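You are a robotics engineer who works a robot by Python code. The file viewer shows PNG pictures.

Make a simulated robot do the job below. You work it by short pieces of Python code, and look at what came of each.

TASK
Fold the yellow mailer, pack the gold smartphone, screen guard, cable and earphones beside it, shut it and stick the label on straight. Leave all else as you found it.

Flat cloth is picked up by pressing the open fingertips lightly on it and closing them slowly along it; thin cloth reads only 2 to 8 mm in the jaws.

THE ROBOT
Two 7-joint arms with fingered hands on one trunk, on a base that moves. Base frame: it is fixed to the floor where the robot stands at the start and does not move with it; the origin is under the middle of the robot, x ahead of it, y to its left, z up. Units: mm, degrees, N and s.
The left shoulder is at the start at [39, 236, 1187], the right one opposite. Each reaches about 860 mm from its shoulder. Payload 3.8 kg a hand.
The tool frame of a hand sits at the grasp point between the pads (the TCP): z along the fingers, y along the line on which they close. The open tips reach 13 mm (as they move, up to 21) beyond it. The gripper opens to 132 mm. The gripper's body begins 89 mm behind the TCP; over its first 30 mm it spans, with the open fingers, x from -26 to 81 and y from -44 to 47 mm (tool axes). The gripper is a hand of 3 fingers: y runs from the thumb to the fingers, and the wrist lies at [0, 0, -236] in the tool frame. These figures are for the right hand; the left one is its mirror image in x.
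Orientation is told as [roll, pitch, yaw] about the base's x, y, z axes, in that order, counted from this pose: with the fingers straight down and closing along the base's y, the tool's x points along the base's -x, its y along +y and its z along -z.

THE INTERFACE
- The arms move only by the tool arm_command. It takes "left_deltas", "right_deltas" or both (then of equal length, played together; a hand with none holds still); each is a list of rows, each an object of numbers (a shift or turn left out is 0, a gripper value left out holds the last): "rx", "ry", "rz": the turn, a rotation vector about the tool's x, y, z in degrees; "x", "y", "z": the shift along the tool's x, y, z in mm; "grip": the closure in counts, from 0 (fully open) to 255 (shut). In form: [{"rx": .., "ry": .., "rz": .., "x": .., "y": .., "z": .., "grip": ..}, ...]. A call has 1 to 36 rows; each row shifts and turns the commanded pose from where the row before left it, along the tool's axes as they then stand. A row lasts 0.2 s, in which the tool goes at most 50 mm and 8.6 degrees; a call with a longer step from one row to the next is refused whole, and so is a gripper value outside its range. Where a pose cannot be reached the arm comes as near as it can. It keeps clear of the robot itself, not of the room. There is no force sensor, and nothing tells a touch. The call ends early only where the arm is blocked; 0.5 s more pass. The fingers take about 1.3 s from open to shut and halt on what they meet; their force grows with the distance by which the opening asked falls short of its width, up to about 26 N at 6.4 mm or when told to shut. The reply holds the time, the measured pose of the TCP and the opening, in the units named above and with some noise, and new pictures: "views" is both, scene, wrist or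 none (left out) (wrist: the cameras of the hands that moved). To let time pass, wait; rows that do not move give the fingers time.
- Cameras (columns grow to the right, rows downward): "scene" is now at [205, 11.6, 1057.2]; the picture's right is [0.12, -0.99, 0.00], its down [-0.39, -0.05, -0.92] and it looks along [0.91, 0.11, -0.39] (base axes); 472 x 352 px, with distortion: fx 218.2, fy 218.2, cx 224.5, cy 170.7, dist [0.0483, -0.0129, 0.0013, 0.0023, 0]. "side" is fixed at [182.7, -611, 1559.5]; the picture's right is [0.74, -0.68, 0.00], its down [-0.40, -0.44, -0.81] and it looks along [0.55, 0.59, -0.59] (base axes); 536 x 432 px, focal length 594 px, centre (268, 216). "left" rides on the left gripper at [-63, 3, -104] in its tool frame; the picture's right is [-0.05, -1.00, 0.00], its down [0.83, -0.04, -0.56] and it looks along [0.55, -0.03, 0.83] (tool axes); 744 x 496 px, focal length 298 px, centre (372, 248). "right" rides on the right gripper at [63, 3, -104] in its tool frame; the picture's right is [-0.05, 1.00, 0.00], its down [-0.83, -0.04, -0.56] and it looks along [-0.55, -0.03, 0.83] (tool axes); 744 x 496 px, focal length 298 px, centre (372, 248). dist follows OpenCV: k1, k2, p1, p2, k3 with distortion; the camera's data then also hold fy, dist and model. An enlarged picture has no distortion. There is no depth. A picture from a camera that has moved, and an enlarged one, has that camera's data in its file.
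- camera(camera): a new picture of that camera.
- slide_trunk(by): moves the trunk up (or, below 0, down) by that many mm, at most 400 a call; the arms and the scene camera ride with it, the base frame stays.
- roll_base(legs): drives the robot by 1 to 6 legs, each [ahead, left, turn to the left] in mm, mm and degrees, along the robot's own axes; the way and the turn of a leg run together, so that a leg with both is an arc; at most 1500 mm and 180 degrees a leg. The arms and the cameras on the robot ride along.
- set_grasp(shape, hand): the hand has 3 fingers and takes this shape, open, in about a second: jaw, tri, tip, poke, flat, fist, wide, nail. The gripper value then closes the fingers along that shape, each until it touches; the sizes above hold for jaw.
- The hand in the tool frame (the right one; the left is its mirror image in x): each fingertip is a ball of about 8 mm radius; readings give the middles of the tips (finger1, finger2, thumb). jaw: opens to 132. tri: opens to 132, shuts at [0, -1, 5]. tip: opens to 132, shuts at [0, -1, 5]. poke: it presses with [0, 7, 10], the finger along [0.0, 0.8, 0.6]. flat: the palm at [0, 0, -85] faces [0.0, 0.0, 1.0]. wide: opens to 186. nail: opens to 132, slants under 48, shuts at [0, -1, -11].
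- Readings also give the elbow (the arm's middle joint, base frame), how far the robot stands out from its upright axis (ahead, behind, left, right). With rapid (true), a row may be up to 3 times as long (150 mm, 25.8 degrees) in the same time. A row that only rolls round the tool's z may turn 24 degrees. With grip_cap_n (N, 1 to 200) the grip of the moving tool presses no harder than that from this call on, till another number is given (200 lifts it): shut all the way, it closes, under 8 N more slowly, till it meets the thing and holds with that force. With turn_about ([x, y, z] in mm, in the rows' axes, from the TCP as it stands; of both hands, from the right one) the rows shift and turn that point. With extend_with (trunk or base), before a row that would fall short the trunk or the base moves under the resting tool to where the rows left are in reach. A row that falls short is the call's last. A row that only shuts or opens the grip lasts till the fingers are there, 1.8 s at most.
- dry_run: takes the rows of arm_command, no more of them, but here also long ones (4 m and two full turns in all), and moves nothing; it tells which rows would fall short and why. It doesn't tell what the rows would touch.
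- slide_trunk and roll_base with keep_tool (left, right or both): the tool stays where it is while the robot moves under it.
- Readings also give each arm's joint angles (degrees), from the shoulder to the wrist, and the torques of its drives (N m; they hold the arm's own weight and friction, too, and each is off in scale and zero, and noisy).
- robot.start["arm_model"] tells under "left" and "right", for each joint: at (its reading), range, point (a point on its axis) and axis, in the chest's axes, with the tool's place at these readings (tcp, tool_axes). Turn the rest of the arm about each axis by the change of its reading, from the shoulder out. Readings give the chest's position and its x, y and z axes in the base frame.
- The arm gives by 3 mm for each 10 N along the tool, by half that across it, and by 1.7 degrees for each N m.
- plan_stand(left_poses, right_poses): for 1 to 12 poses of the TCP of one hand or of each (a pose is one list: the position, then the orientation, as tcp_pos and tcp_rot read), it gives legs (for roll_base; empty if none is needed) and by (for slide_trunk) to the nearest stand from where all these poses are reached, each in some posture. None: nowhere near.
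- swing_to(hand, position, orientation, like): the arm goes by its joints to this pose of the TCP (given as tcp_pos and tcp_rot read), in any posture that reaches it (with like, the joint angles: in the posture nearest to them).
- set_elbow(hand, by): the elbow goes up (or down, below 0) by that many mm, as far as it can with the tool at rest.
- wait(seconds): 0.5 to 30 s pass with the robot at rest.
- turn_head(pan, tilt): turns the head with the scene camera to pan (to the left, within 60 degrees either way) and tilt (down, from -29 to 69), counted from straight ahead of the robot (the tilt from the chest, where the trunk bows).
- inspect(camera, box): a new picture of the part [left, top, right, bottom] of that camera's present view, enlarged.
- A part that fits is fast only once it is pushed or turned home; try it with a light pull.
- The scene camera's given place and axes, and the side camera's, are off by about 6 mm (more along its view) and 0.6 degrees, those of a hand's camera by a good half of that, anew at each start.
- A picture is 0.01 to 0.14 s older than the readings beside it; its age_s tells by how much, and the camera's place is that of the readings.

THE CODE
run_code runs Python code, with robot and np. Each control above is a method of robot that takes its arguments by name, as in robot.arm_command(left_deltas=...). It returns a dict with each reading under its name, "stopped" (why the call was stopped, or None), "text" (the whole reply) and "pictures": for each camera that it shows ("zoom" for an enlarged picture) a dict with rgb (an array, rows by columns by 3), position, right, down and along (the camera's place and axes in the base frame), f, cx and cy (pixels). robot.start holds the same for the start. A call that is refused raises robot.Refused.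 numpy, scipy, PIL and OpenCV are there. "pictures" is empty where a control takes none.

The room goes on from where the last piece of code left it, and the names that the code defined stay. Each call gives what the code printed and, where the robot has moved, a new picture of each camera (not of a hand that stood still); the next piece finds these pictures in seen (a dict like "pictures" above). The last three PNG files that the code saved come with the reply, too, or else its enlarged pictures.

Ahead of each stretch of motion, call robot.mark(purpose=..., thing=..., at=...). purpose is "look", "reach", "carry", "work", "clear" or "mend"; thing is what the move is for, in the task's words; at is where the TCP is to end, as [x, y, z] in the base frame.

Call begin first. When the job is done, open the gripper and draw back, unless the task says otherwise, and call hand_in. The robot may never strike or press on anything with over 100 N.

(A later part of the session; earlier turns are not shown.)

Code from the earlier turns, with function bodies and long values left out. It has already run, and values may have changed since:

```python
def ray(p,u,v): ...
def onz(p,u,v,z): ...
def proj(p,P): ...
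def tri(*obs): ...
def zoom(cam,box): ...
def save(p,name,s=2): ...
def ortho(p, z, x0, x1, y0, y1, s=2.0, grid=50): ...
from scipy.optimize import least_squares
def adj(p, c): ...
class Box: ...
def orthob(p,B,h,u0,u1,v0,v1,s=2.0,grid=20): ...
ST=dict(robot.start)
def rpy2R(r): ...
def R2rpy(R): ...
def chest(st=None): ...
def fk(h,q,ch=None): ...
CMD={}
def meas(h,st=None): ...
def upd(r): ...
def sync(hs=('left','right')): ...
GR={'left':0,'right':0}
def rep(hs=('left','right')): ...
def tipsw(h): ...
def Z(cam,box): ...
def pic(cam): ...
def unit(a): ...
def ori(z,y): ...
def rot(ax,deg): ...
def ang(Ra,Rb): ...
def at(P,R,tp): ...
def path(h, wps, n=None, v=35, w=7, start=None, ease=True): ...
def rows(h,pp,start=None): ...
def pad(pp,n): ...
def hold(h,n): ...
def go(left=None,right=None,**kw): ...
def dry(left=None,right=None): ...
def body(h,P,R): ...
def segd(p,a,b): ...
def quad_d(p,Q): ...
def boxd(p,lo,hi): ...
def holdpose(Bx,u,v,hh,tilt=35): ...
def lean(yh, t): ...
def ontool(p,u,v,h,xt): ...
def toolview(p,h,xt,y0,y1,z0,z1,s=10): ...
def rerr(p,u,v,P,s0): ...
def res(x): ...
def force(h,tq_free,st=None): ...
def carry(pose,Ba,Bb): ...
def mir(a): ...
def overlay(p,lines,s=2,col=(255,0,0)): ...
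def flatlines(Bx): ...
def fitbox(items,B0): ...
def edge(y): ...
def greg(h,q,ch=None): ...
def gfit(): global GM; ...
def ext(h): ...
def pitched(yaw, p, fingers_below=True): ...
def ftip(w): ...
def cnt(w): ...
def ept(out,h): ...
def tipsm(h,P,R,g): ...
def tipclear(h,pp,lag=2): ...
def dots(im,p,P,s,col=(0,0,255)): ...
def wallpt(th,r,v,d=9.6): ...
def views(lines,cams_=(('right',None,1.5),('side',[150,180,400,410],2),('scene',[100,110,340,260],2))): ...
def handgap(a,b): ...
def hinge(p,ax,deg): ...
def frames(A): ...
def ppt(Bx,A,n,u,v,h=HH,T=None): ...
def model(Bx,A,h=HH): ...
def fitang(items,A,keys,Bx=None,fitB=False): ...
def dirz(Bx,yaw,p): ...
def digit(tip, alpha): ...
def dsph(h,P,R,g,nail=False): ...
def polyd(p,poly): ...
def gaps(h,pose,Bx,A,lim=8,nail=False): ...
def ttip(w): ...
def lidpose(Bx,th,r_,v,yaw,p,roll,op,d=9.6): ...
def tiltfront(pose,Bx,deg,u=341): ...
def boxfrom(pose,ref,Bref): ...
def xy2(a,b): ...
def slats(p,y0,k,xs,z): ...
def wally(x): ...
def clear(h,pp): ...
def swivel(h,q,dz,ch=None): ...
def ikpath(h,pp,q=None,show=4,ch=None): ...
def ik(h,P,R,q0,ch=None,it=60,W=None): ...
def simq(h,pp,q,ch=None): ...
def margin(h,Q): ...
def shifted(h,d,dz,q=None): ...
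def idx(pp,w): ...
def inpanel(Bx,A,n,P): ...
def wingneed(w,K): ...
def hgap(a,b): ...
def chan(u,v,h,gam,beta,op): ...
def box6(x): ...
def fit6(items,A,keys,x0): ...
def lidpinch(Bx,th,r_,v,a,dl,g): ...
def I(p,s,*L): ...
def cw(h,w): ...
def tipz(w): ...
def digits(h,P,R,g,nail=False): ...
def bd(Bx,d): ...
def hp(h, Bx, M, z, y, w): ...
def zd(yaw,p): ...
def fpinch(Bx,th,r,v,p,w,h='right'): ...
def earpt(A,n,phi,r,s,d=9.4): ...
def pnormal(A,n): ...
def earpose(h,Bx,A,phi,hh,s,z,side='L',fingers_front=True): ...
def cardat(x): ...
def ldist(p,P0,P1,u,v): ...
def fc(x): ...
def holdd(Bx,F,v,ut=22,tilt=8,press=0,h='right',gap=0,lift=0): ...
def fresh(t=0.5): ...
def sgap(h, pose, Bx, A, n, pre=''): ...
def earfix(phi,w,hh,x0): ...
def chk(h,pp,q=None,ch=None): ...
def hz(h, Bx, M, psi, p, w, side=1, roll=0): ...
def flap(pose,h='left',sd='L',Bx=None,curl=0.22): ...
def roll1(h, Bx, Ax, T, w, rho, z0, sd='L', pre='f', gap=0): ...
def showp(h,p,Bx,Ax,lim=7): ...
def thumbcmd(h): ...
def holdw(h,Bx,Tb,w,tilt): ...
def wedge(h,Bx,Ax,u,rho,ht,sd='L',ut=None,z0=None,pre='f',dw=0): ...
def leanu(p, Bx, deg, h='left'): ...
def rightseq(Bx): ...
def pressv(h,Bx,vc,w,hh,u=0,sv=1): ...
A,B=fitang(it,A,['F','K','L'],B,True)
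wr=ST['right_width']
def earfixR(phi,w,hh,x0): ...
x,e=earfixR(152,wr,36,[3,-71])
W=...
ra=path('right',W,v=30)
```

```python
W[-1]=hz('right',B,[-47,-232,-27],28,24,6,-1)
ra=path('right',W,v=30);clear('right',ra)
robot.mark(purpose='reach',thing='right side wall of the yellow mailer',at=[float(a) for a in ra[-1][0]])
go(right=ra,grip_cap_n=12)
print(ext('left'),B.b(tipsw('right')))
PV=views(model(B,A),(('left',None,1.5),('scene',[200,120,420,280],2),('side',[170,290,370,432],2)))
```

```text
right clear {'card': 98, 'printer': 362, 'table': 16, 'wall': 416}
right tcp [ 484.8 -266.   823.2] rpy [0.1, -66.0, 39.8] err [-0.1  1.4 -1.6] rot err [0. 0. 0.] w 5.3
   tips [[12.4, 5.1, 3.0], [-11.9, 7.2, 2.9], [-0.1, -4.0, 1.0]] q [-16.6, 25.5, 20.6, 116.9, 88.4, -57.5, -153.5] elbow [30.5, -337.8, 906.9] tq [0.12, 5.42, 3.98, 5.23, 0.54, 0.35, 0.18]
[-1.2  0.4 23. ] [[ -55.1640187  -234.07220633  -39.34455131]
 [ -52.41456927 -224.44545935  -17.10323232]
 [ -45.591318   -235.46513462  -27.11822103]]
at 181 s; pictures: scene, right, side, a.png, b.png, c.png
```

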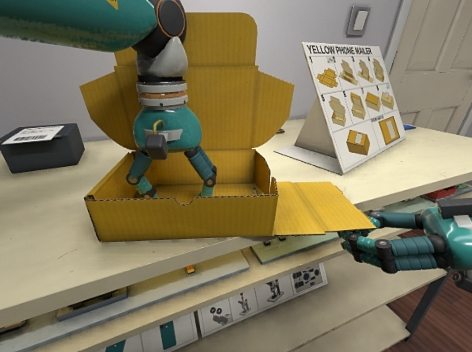

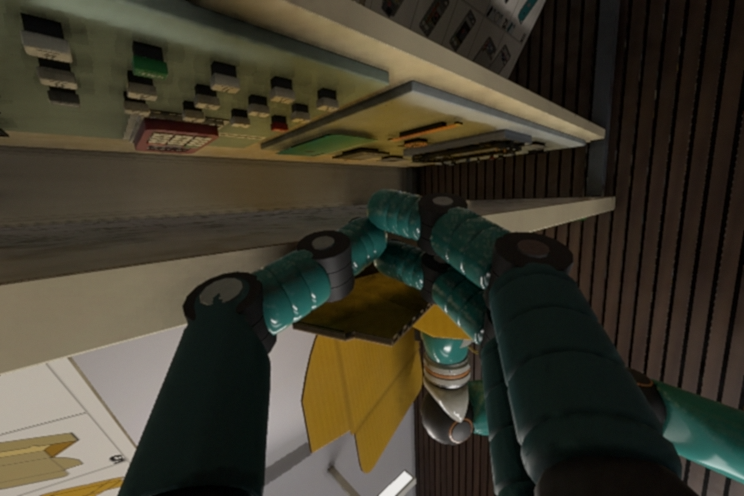

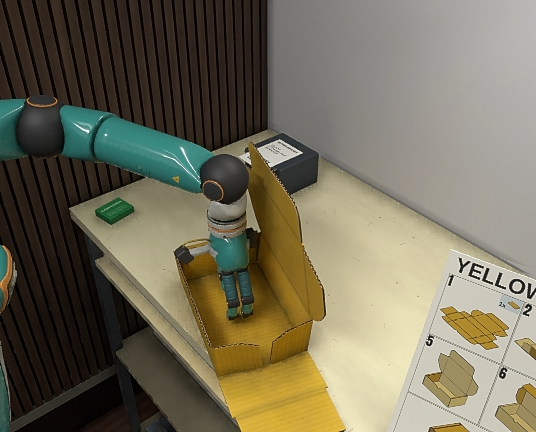

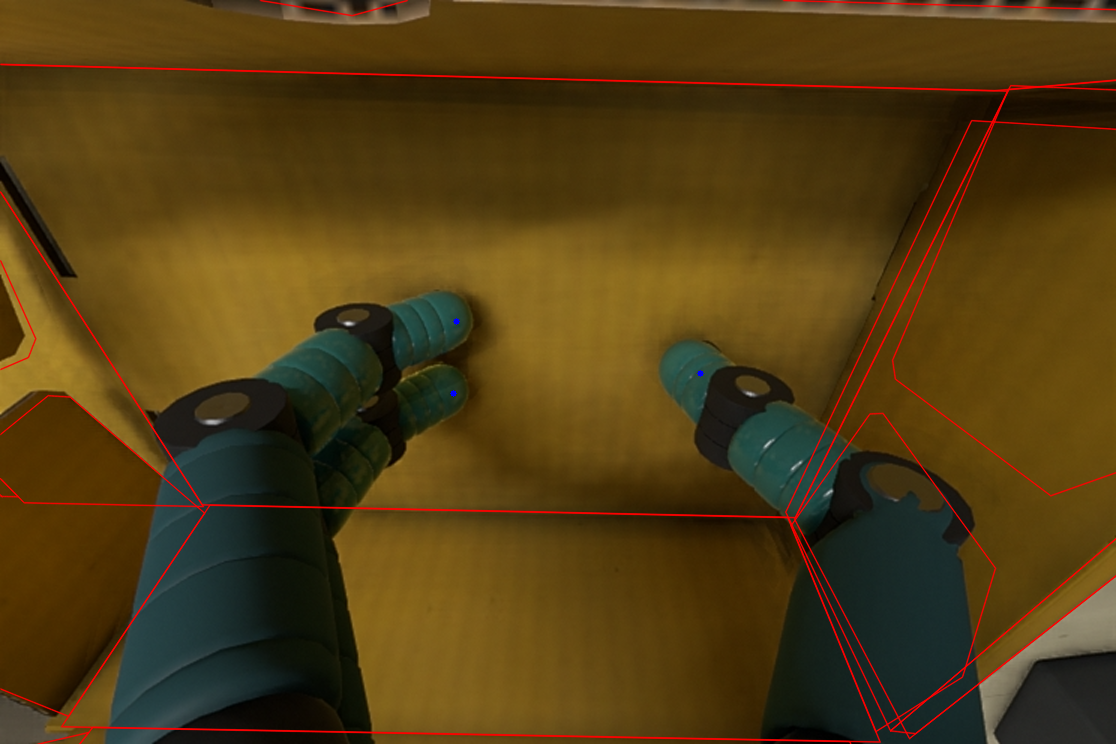

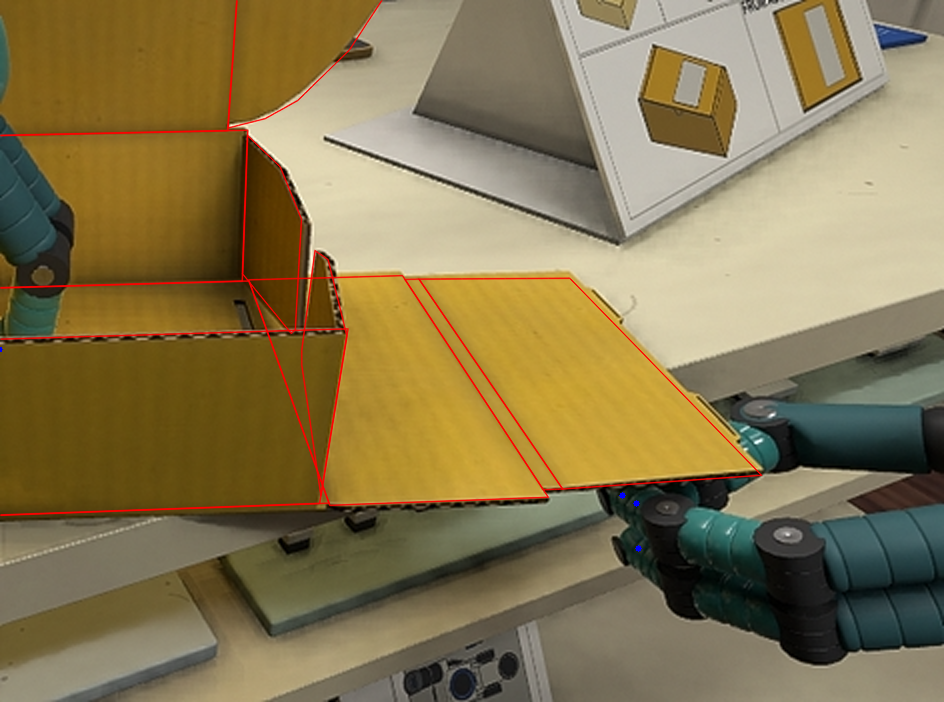

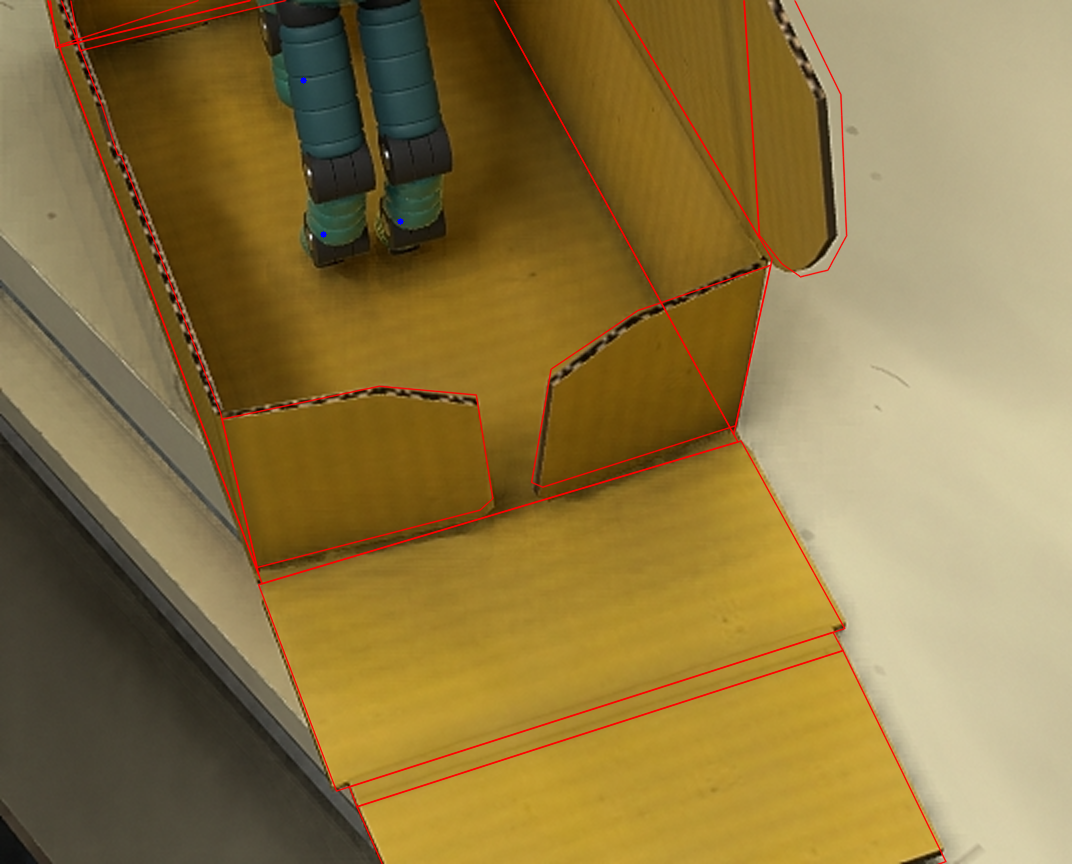

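```python
A.update(EFR=82,EKR=81)
g=GR['right']
W=[hz('right',B,[-42,-228,5],28,24,6,-1),hz('right',B,[-36,-208,42],25,25,6,-1,roll=10),hz('right',B,[-22,-168,68],14,24,6,-1,roll=45),hz('right',B,[-6,-131,64],0,15,6,-1,roll=88)]
W=[(p[0],p[1],g) for p in W]
ra=path('right',W,v=20,w=7);q=chk('right',ra);clear('right',ra)
for p in ra: print(np.round(B.b(p[0])),flap(p,'right','R',curl=0.15),gaps('right',p,B,{**A,'SR':-1},8))
Ax={**A,'SR':90,'EFR':90,'EKR':90}
UR=-6
W2=[wedge('right',B,{**Ax,'S1R':a,'S2R':b},UR,r_,ht,'R') for a,b,r_,ht in((25,3,22,42),(60,3,36,32),(98,5,50,22))]
for p in W2: print(round(186*(1-p[2]/255)),hgap((*meas('left'),GR['left']),p),end=' ');showp('right',p,B,Ax|{'S1R':98},9)
rb=path('right',W2,start=ra[-1],v=12,w=5);q=chk('right',rb,q);clear('right',rb)
W3=[wedge('right',B,{**Ax,'S1R':a,'S2R':b},UR,r_,ht,'R') for a,b,r_,ht in((98,27,50,21),(98,47,50,19),(92,68,50,18),(85,95,46,18))]
rc=path('right',W3,start=rb[-1],v=6,w=3);q=chk('right',rc,q);print(min(hgap((*meas('left'),GR['left']),p) for p in rc))
```

```text
right n 17 err 0.0 margin (18, 4) elbow-wall 729 wrist-wall 761 wrist-head 406 maxdq 8.0 q [ 10.  36.  13. 103. 105. -74. -69.] elbow [ 185. -386.  913.]
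right clear {'card': 94, 'printer': 411, 'table': 11, 'wall': 472}
[ -47. -235.  -13.] (np.float64(4.0), {'S2R': (-1, 'f2 dist')}) {'S2R': (-8, 'f2 dist')}
[ -45. -233.    0.] (np.float64(11.0), {'S2R': (-1, 'f2 dist')}) {'S2R': (-8, 'th tip')}
[ -43. -229.   15.] (np.float64(18.0), {'S2R': (-1, 'f2 dist')}) {'S2R': (-6, 'f1 tip')}
[ -40. -221.   31.] (np.float64(28.0), {'S2R': (0, 'f2 mid')}) {}
[ -38. -212.   44.] (np.float64(35.0), {'S2R': (-2, 'f2 mid')}) {}
[ -35. -203.   52.] (np.float64(42.0), {'S2R': (0, 'f2 tip')}) {}
[ -32. -194.   59.] (np.float64(49.0), {'S2R': (0, 'f2 tip')}) {}
[ -28. -186.   65.] (np.float64(55.0), {'S2R': (0, 'f2 tip')}) {}
[ -25. -177.   69.] (np.float64(60.0), {'S2R': (-1, 'f2 tip')}) {}
[ -22. -170.   70.] (np.float64(64.0), {'S2R': (-1, 'f2 tip')}) {}
[ -19. -163.   70.] (np.float64(68.0), {'S2R': (-1, 'f2 tip')}) {}
[ -17. -157.   70.] (np.float64(72.0), {'S2R': (-1, 'f2 tip')}) {}
[ -14. -151.   69.] (np.float64(76.0), {'S2R': (-1, 'f2 tip')}) {}
[ -12. -146.   69.] (np.float64(79.0), {'S1R': (-1, 'f1 tip'), 'S2R': (-1, 'f2 tip')}) {}
[  -9. -142.   68.] (np.float64(82.0), {'S1R': (-1, 'f2 tip'), 'S2R': (-1, 'f2 tip')}) {}
[  -8. -138.   66.] (np.float64(85.0), {'S1R': (-1, 'f2 tip'), 'S2R': (-1, 'f2 tip')}) {'EFR': (6, 'th tip')}
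[  -6. -135.   65.] (np.float64(87.0), {'S1R': (-1, 'f2 tip'), 'S2R': (0, 'f2 tip')}) {'EFR': (3, 'th tip')}
43 70 {'f1': [-18.0, -111.0, 101.0], 'f2': [6.0, -111.0, 101.0], 'th': [-6.0, -125.0, 42.0]} z [-0.    0.97 -0.23] {'EFR': (3, 'th tip'), 'SR': (0, 'th tip')}
62 44 {'f1': [-18.0, -83.0, 99.0], 'f2': [6.0, -83.0, 99.0], 'th': [-6.0, -125.0, 32.0]} z [-0.    0.84 -0.54] {'EFR': (3, 'th tip'), 'SR': (0, 'th tip')}
64 10 {'f1': [-18.0, -59.0, 68.0], 'f2': [6.0, -59.0, 68.0], 'th': [-6.0, -125.0, 22.0]} z [ 0.    0.57 -0.82] {'EKR': (8, 'th tip'), 'EFR': (3, 'th tip'), 'SR': (0, 'th tip'), 'S2R': (-4, 'f1 tip')}
right n 11 err 0.0 margin (30, 4) elbow-wall 758 wrist-wall 639 wrist-head 348 maxdq 5.0 q [ 30.  51. -11. 114.  77. -83. -28.] elbow [ 289. -425.  988.]
right clear {'card': 95, 'printer': 347, 'table': 14, 'wall': 449}
right n 11 err 0.0 margin (16, 6) elbow-wall 773 wrist-wall 573 wrist-head 317 maxdq 2.0 q [ 40.  53. -22. 113.  70. -94. -21.] elbow [ 326. -418. 1012.]
10
at 181 s; pictures: none, as the robot has not moved
```

```python
robot.mark(purpose='work',thing='right side wall of the yellow mailer',at=[float(a) for a in ra[-1][0]])
go(right=ra)
print(ext('left'),ext('right'),B.b(tipsw('right')))
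A.update(SR=88,EFR=89,EKR=89)
PV=views(model(B,A),(('left',None,1.5),('scene',[170,100,390,260],2),('right',None,1.5)))
```

```text
right tcp [ 562.2 -190.9  914.6] rpy [75.2, -2.0, -22.1] err [-0.3 -0.2 -0.6] rot err [ 0.2 -0.1 -0.5] w 6.1
   tips [[11.8, 10.2, 4.6], [-12.1, 11.1, 5.6], [0.5, -11.5, 3.8]] q [9.5, 35.7, 12.6, 102.8, 104.9, -73.6, -69.1] elbow [184.0, -382.0, 913.0] tq [6.29, 7.32, 4.16, 4.83, 0.74, 0.47, 0.23]
[-1.1  0.3 22.7] [-0.6 -1.5 -0.4] [[ -18.30741424 -128.64879965   72.86944241]
 [   5.55544772 -127.42982389   74.31786121]
 [  -6.28335139 -134.95422235   52.50075179]]
at 185 s; pictures: scene, right, side, a.png, b.png, c.png
```

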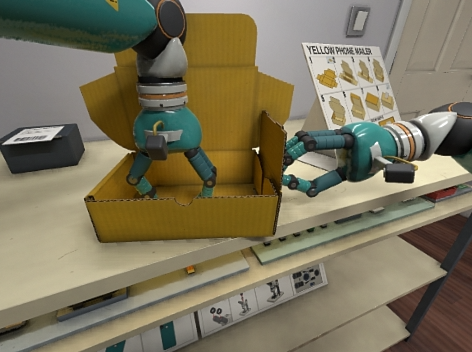

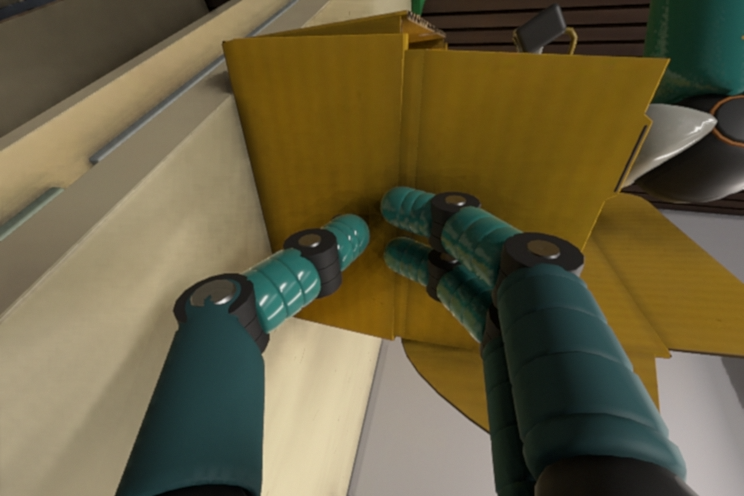

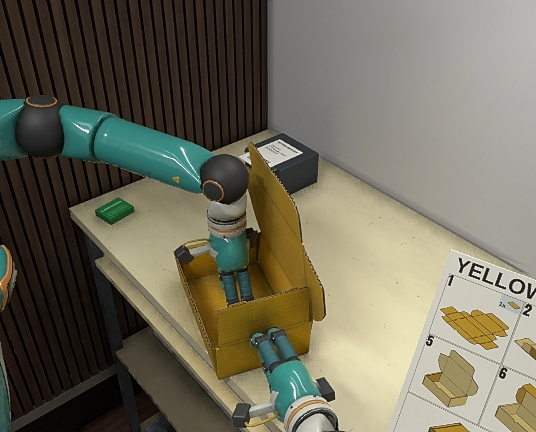

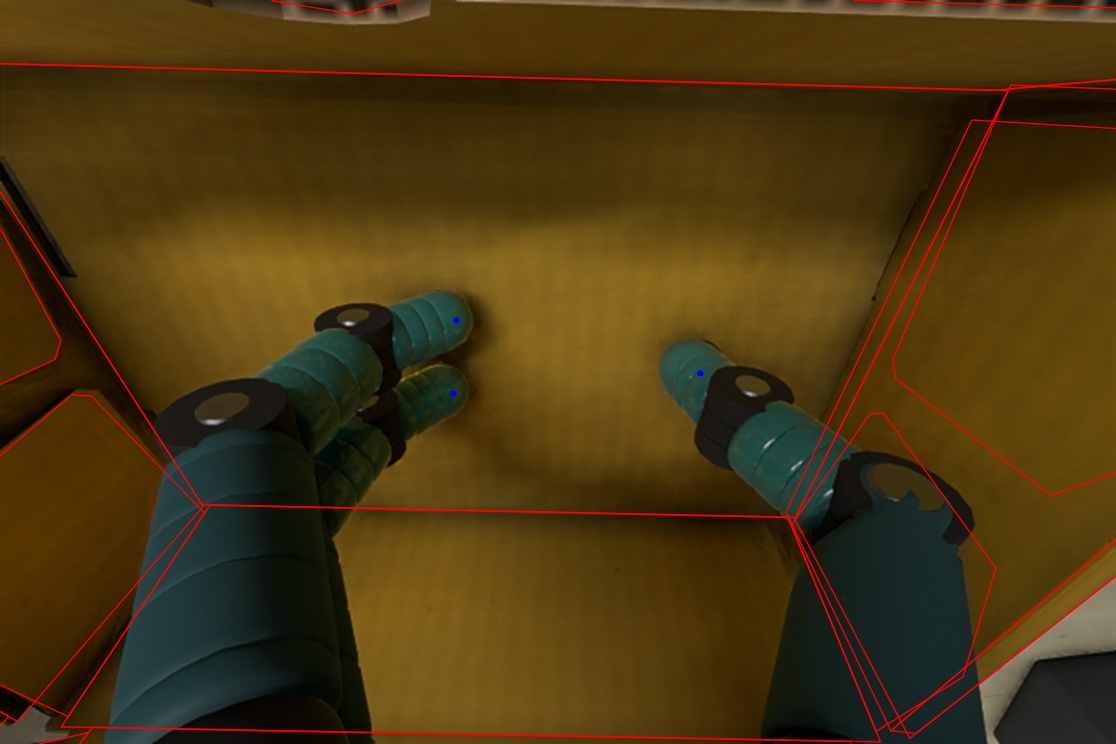

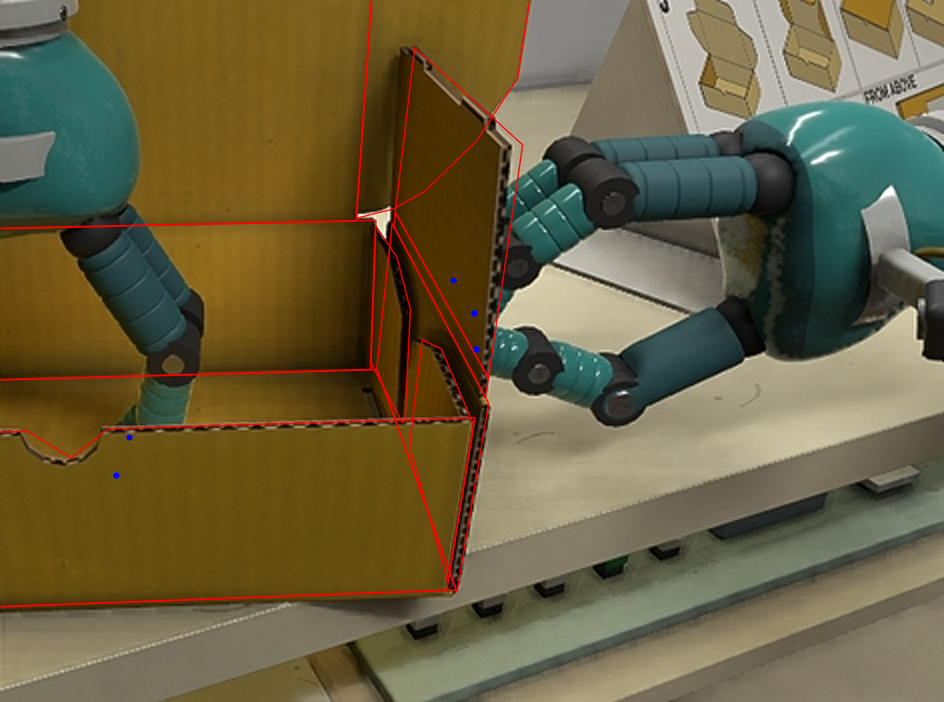

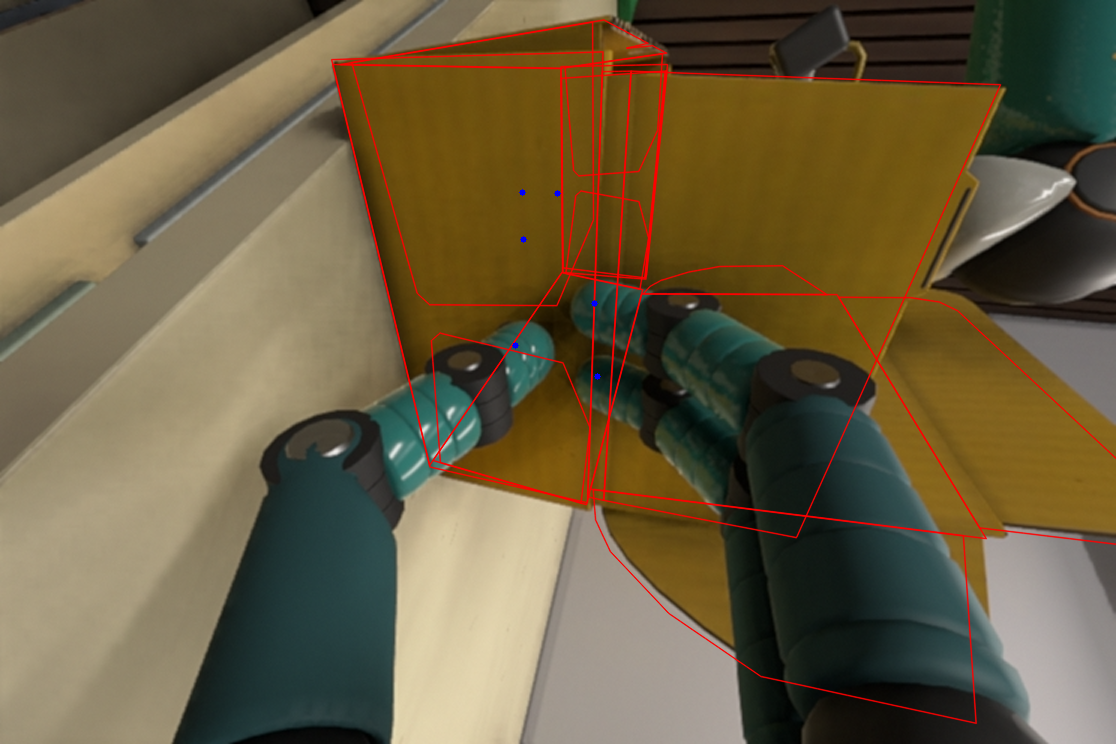

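```python
W2=[wedge('right',B,{**Ax,'S1R':a,'S2R':b},UR,r_,ht,'R') for a,b,r_,ht in((25,2,22,42),(60,2,35,31),(99,6,48,21))]
W2[-1]=(W2[-1][0],W2[-1][1],W2[1][2]) if abs(W2[-1][2]-W2[1][2])<6 else W2[-1]
print([round(186*(1-p[2]/255)) for p in W2])
rb=path('right',W2,v=12,w=5);chk('right',rb);print(min(hgap((*meas('left'),GR['left']),p) for p in rb))
robot.mark(purpose='work',thing='right inner wall of the yellow mailer',at=[float(a) for a in rb[-1][0]])
go(right=rb,grip_cap_n=10)
print(ext('left'),ext('right'),B.b(tipsw('right')))
A.update(SR=90,S1R=99,S2R=5,EFR=90,EKR=90)
PV=views(model(B,A),(('left',None,1.5),('scene',[170,100,390,260],2),('right',None,1.5)))
```

```text
[43, 63, 63]
right n 11 err 0.0 margin (30, 4) elbow-wall 757 wrist-wall 642 wrist-head 350 maxdq 5.0 q [ 30.  51. -11. 114.  77. -83. -29.] elbow [ 285. -425.  986.]
11
right tcp [ 577.1 -153.1  897.9] rpy [35.8, -0.2, -22.7] err [-0.3  0.9  0.3] rot err [ 0.3 -0.3 -0.5] w 62.8
   tips [[12.3, 39.7, 6.0], [-11.8, 39.0, 4.8], [0.2, -40.5, 3.4]] q [29.1, 50.5, -10.2, 114.1, 76.5, -82.4, -29.0] elbow [284.5, -425.1, 982.8] tq [8.53, 8.01, 4.37, 2.44, 0.02, -0.11, 0.18]
[-0.6  0.3 23. ] [1.  0.3 2.5] [[ -18.68155558  -59.23703402   66.21338994]
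 [   5.40312096  -60.73654931   66.86131741]
 [  -7.06080913 -125.91913122   21.45106018]]
at 188 s; pictures: scene, right, side, a.png, b.png, c.png
```

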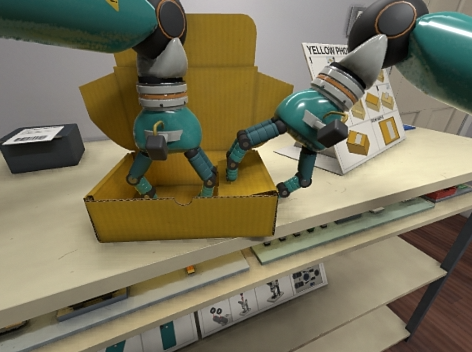

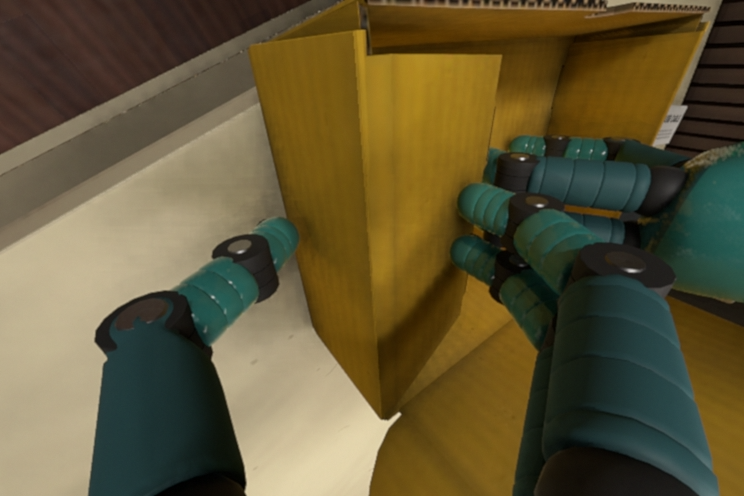

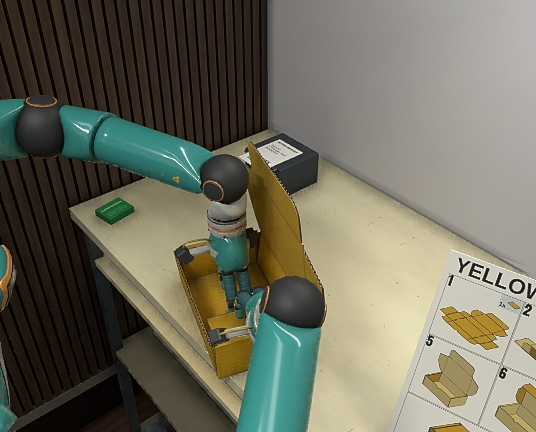

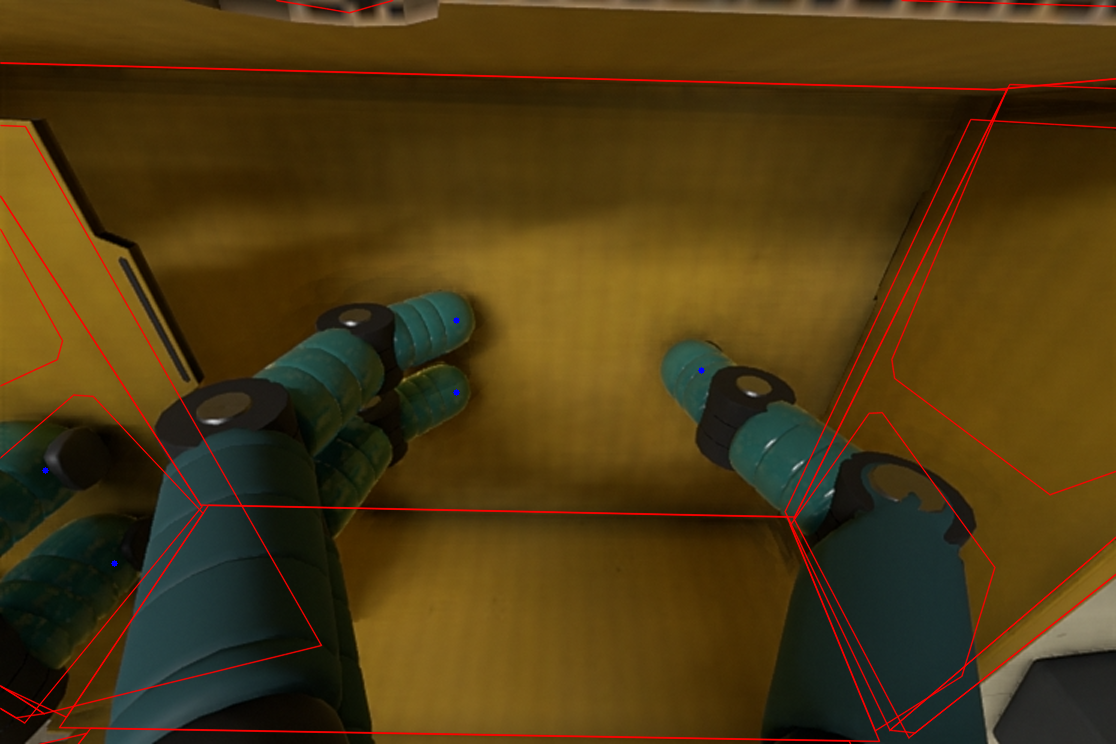

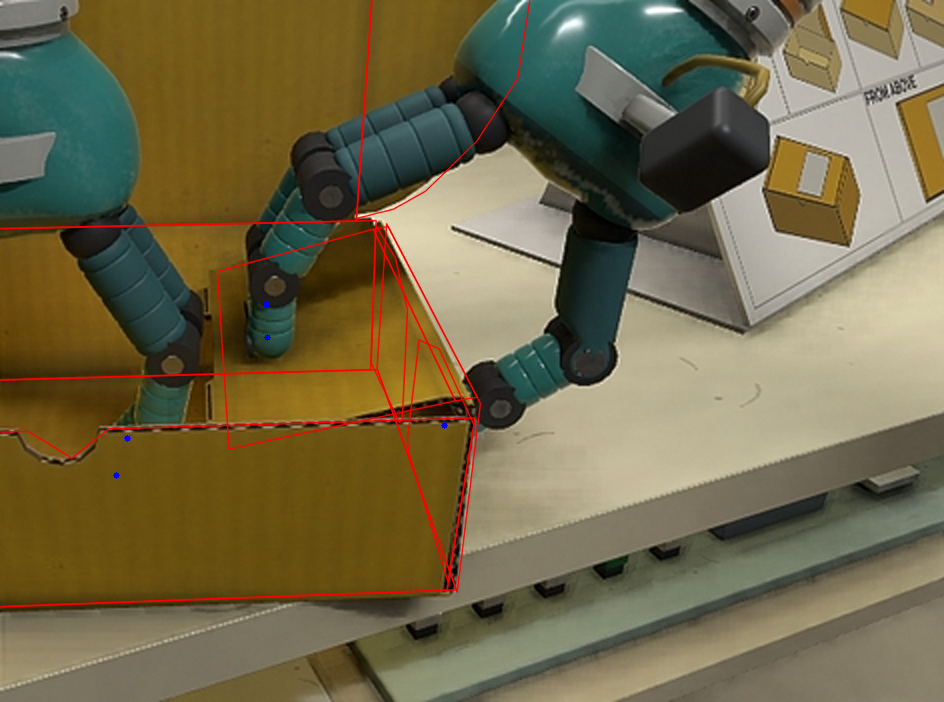

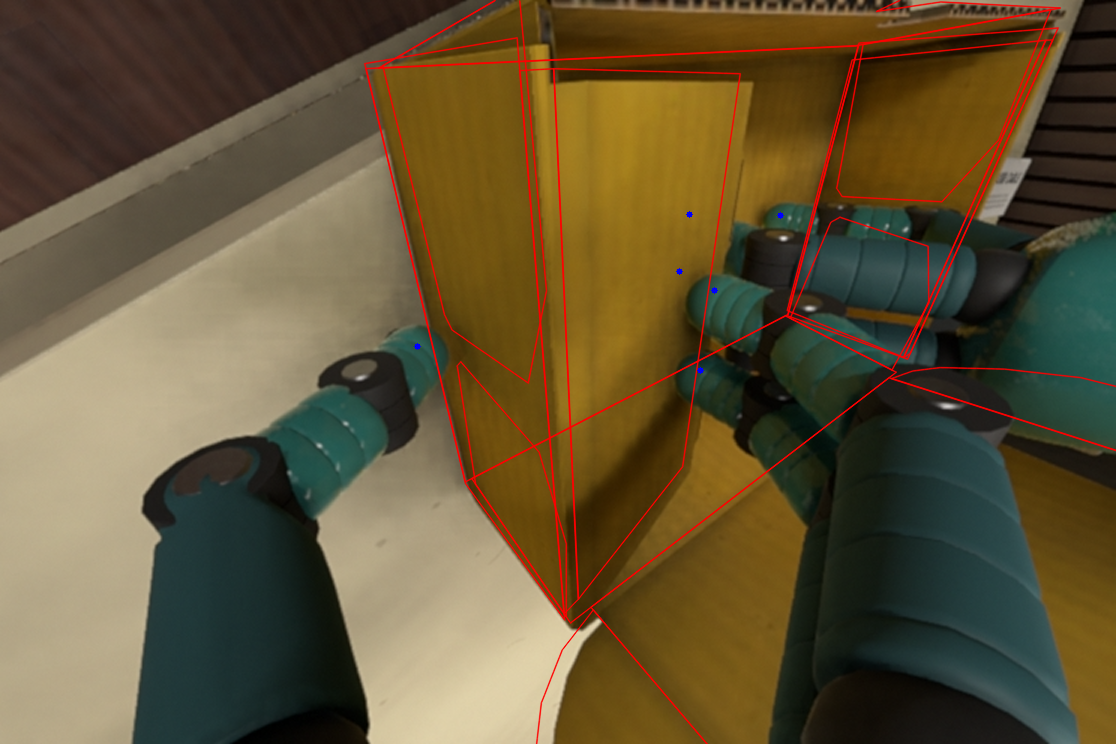

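```python
import inspect
Ax={**A,'SR':90};UR=-6
W=[wedge('right',B,{**Ax,'S1R':a,'S2R':b},UR,rho,ht,'R') for a,b,rho,ht in [(98,27,50,21),(98,47,50,19),(92,68,50,18),(90,90,48,18.5)]]
for p in W: print(np.round(B.b(p[0]),1),np.round(R2rpy(p[1]),1),round(186*(1-p[2]/255),1),np.round(B.R.T@p[1][:,2],2),hgap(CMD['left']+(GR['left'],),p))
pp=path('right',W[:3],v=6,w=3);print(len(pp));chk('right',pp)
```

```text
[ -6.  -96.3  39.2] [ 24.5   0.  -22.2] 51.1 [-0.    0.41 -0.91] 14
[  -6.  -100.7   31.1] [ 16.8   0.  -22.2] 37.3 [-0.    0.29 -0.96] 19
[  -6.  -105.5   27. ] [ 12.3   0.  -22.2] 25.6 [-0.    0.21 -0.98] 23
[  -6.  -113.7   25.2] [ 10.4   0.  -22.2] 8.5 [-0.    0.18 -0.98] 32
9
right n 9 err 0.0 margin (16, 6) elbow-wall 770 wrist-wall 570 wrist-head 316 maxdq 2.0 q [ 44.  50. -26. 111.  68. -99. -18.] elbow [ 347. -404. 1016.]
at 188 s; pictures: none, as the robot has not moved
```

```python
robot.mark(purpose='work',thing='yellow mailer',at=[float(x) for x in W[2][0]])
r=go(right=pp,grip_cap_n=10);fresh(0.5)
print(np.round([B.b(t) for t in tipsw('right')],1),ext('right'),ext('left'))
A2={**Ax,'S1R':92,'S2R':68}
V=views(model(B,A2),(('left',None,1.5),('side',[150,180,400,410],3),('right',None,1.5)))
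```

```text
right tcp [ 572.7 -162.9  876.8] rpy [12.4, -0.1, -22.5] err [-1.1  0.2 -0.2] rot err [ 0.  -0.1 -0.3] w 30.7
   tips [[12.1, 20.6, 3.9], [-12.0, 22.0, 4.1], [0.2, -17.4, 1.7]] q [43.6, 50.4, -25.7, 111.2, 67.9, -98.7, -18.1] elbow [348.8, -402.3, 1014.2] tq [11.38, 7.21, 5.62, 2.68, 0.08, -0.15, 0.18]
left tcp [624.4 -41.5 865.4] rpy [0.3, 0.5, 156.1] err [ 0.7 -0.8 11.9] rot err [-0.5 -0.3 -0.2] w 54.5
   tips [[-11.9, 31.8, 3.8], [11.6, 33.7, 4.2], [-0.7, -35.0, 2.8]] q [92.4, 11.4, -75.0, 60.5, -97.7, 83.8, 133.5] elbow [481.4, 221.8, 1136.4] tq [6.12, 1.95, 0.6, -0.01, -0.07, -0.18, 0.17]
right tcp [ 574.  -162.6  875.4] rpy [12.3, -0.2, -22.4] err [ 0.2  0.5 -1.6] rot err [-0.1 -0.2 -0.2] w 23.7
   tips [[12.7, 20.8, 4.9], [-12.0, 20.4, 4.0], [0.0, -16.5, 2.9]] q [43.6, 50.5, -25.6, 111.2, 67.9, -98.7, -18.1] elbow [345.6, -405.2, 1016.0] tq [11.72, 6.47, 5.87, 2.58, 0.23, 0.25, 0.15]
[[ -18.6  -83.6   25. ]
 [   6.1  -84.3   25.9]
 [  -6.  -120.5   19.1]] [ 0.6 -0.8 -0.8] [-0.8  0.8 22.9]
at 191 s; pictures: scene, right, side, a.png, b.png, c.png
```

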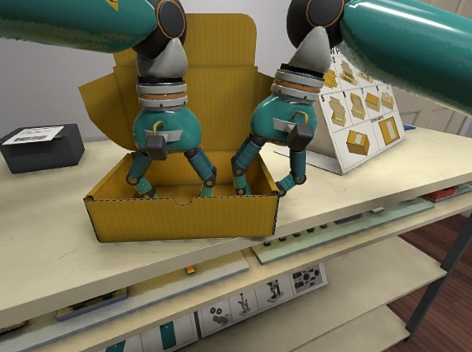

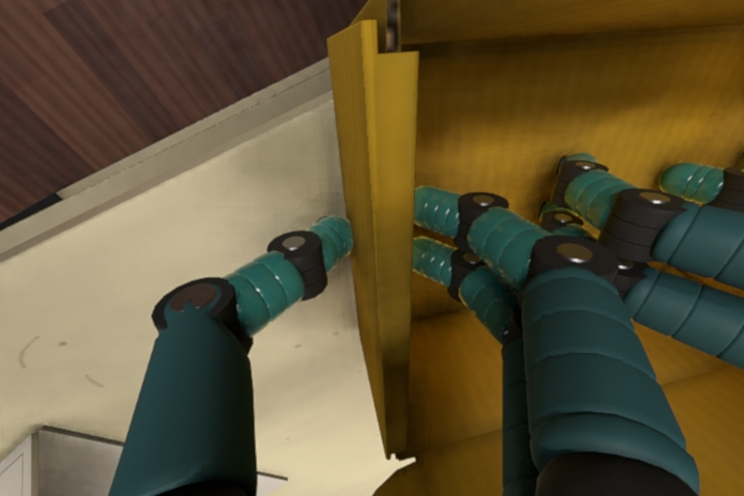

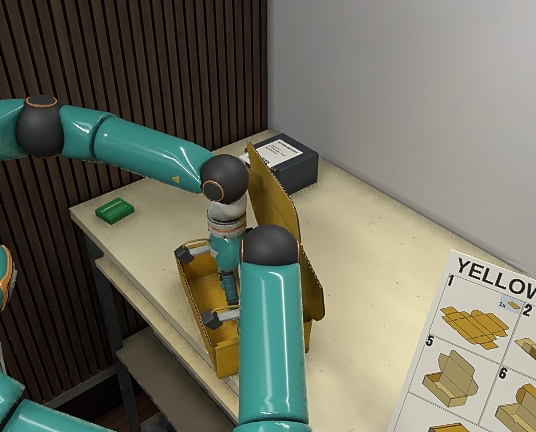

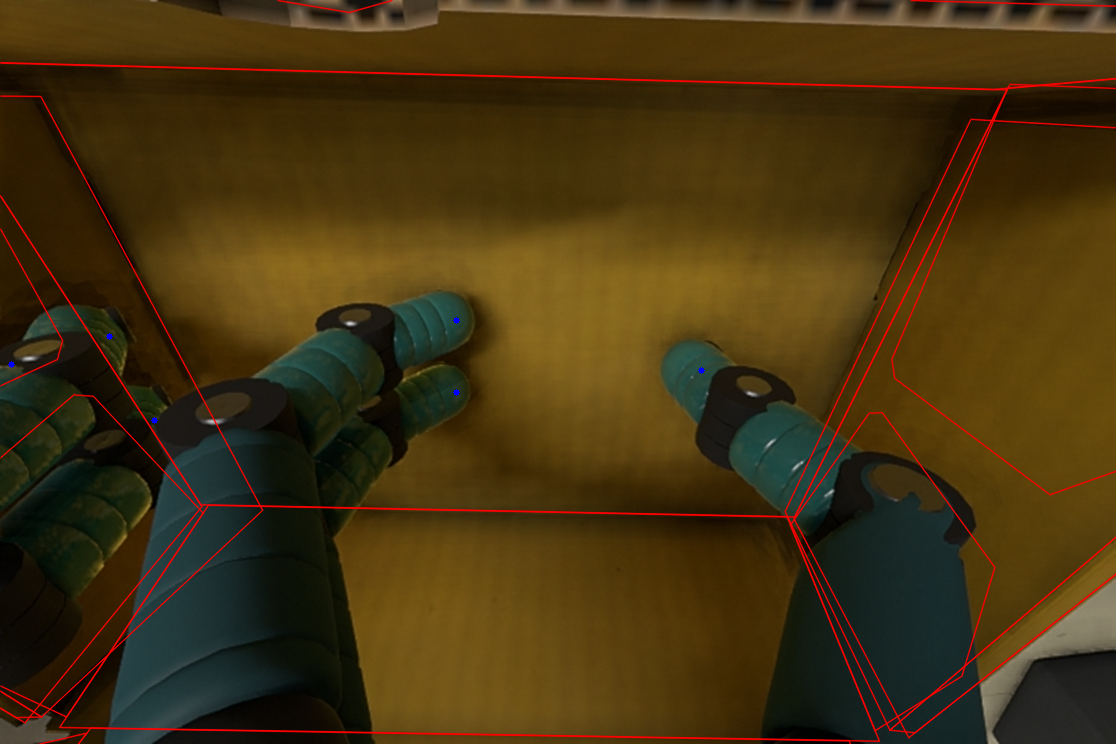

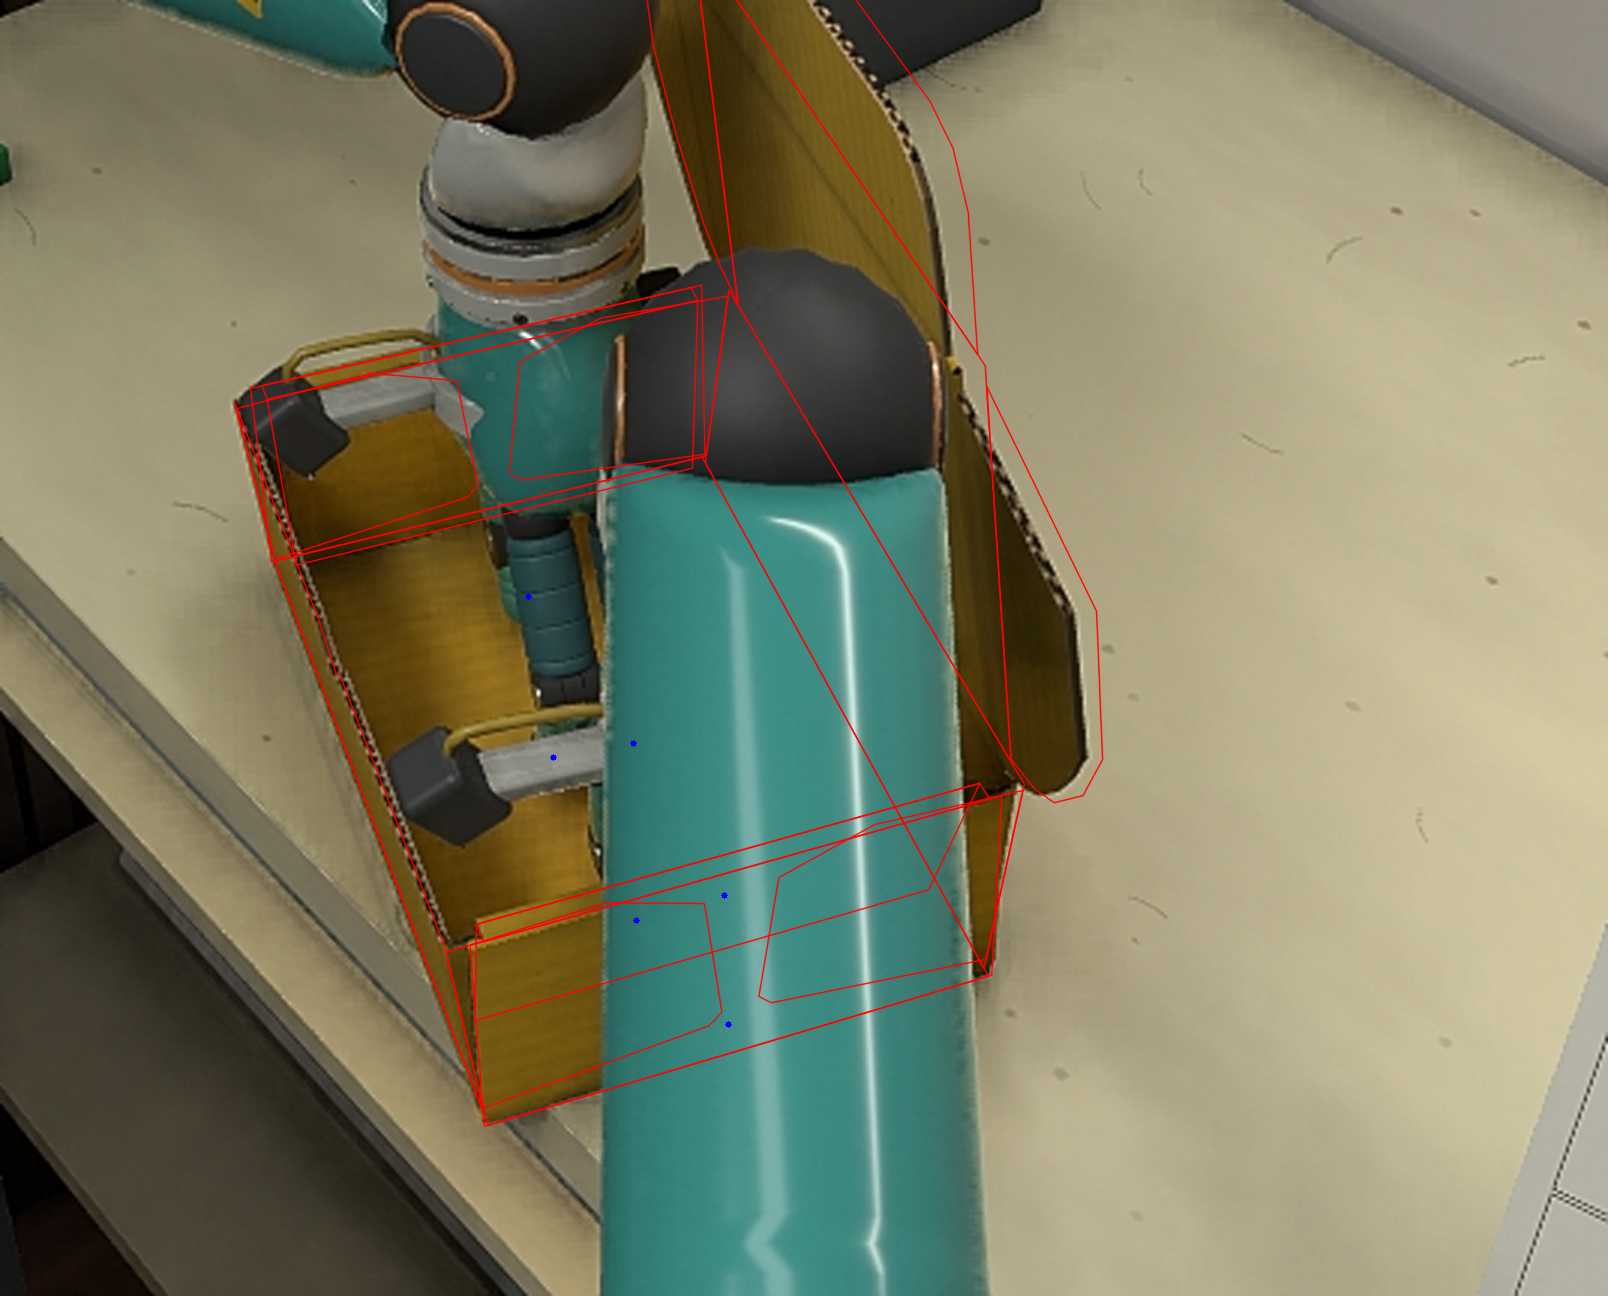

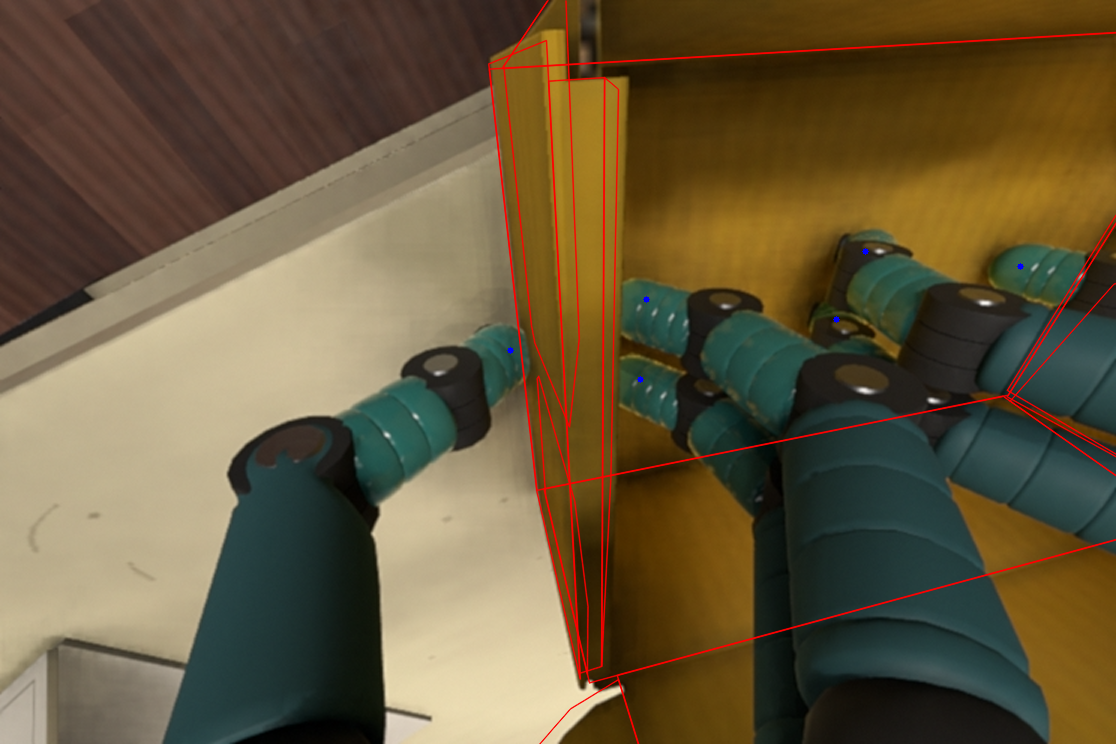

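```python
def wallp(deg,M,w):
    a=np.radians(deg);return hp('right',B,M,[0,np.sin(a),-np.cos(a)],[0,np.cos(a),np.sin(a)],w)
p1=wallp(17,[UR,-105.5,25.5],17);p2=wallp(20,[UR,-109.5,27],0)
pp=path('right',[p1,p2],n=5);chk('right',pp);print(hgap(CMD['left']+(GR['left'],),p2))
robot.mark(purpose='work',thing='yellow mailer',at=[float(x) for x in p2[0]])
r=go(right=pp+[pp[-1]]*2,grip_cap_n=200);print(r['text'][:300]);fresh(0.5)
print(np.round([B.b(t) for t in tipsw('right')],1),ext('right'),ext('left'))
A2={**Ax,'S1R':95,'S2R':85}
V=views(model(B,A2),(('left',None,1.5),('right',None,1.5)))
```

```text
right n 5 err 0.0 margin (17, 6) elbow-wall 773 wrist-wall 575 wrist-head 318 maxdq 1.0 q [ 38.  52. -20. 113.  71. -93. -22.] elbow [ 320. -420. 1009.]
43
right tcp [ 572.1 -168.7  877.7] rpy [19.7, -0.1, -22.5] err [ 0.4 -0.6 -3.5] rot err [-0.3  0.  -0.3] w 14.9
   tips [[11.8, 11.5, 3.9], [-11.9, 11.4, 2.7], [0.2, -10.3, 0.8]] q [37.2, 51.5, -19.3, 113.0, 70.0, -93.3, -22.2] elbow [319.2, -416.2, 1003.1] tq [15.05, 6.69, 8.4, 4.59, 0.68, 1.3, 0.17]
t: 192.4
left_tcp_pos: [624.5, -41.6, 865.4]
left_tcp_rot: [0.3, 0.5, 156.1]
left_width: 54.5
left_shape: wide
left_fingertips: [[-11.9, 31.8, 3.8], [11.6, 33.7, 4.2], [-0.7, -35.0, 2.8]]
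left_joint angles: [92.4, 11.5, -75.0, 60.6, -97.6, 83.8, 133.6]
left_joint torques: [6.61, 2.08, 0.89, -0.23, -
left tcp [624.5 -41.6 865.4] rpy [0.3, 0.5, 156.1] err [ 0.8 -0.9 11.9] rot err [-0.5 -0.3 -0.2] w 54.5
   tips [[-11.9, 31.8, 3.8], [11.6, 33.7, 4.2], [-0.7, -35.0, 2.8]] q [92.4, 11.4, -75.0, 60.6, -97.6, 83.8, 133.6] elbow [483.9, 218.8, 1134.2] tq [6.63, 2.03, 0.72, -0.04, -0.24, -0.33, 0.17]
right tcp [ 572.1 -168.7  877.9] rpy [19.7, -0.1, -22.5] err [ 0.4 -0.6 -3.3] rot err [-0.3  0.  -0.3] w 14.2
   tips [[11.8, 11.5, 3.9], [-11.9, 11.4, 2.7], [0.2, -10.3, 0.8]] q [37.2, 51.5, -19.4, 113.0, 70.0, -93.3, -22.2] elbow [321.3, -416.4, 1002.3] tq [15.14, 6.27, 8.9, 4.47, 0.64, 1.4, 0.15]
[[ -17.1  -99.2   28.1]
 [   6.6  -99.8   29.2]
 [  -5.7 -120.8   23.7]] [ -0.5  -2.5 -10.2] [-1.6  1.2 22.5]
at 193 s; pictures: scene, right, side, a.png, b.png
```

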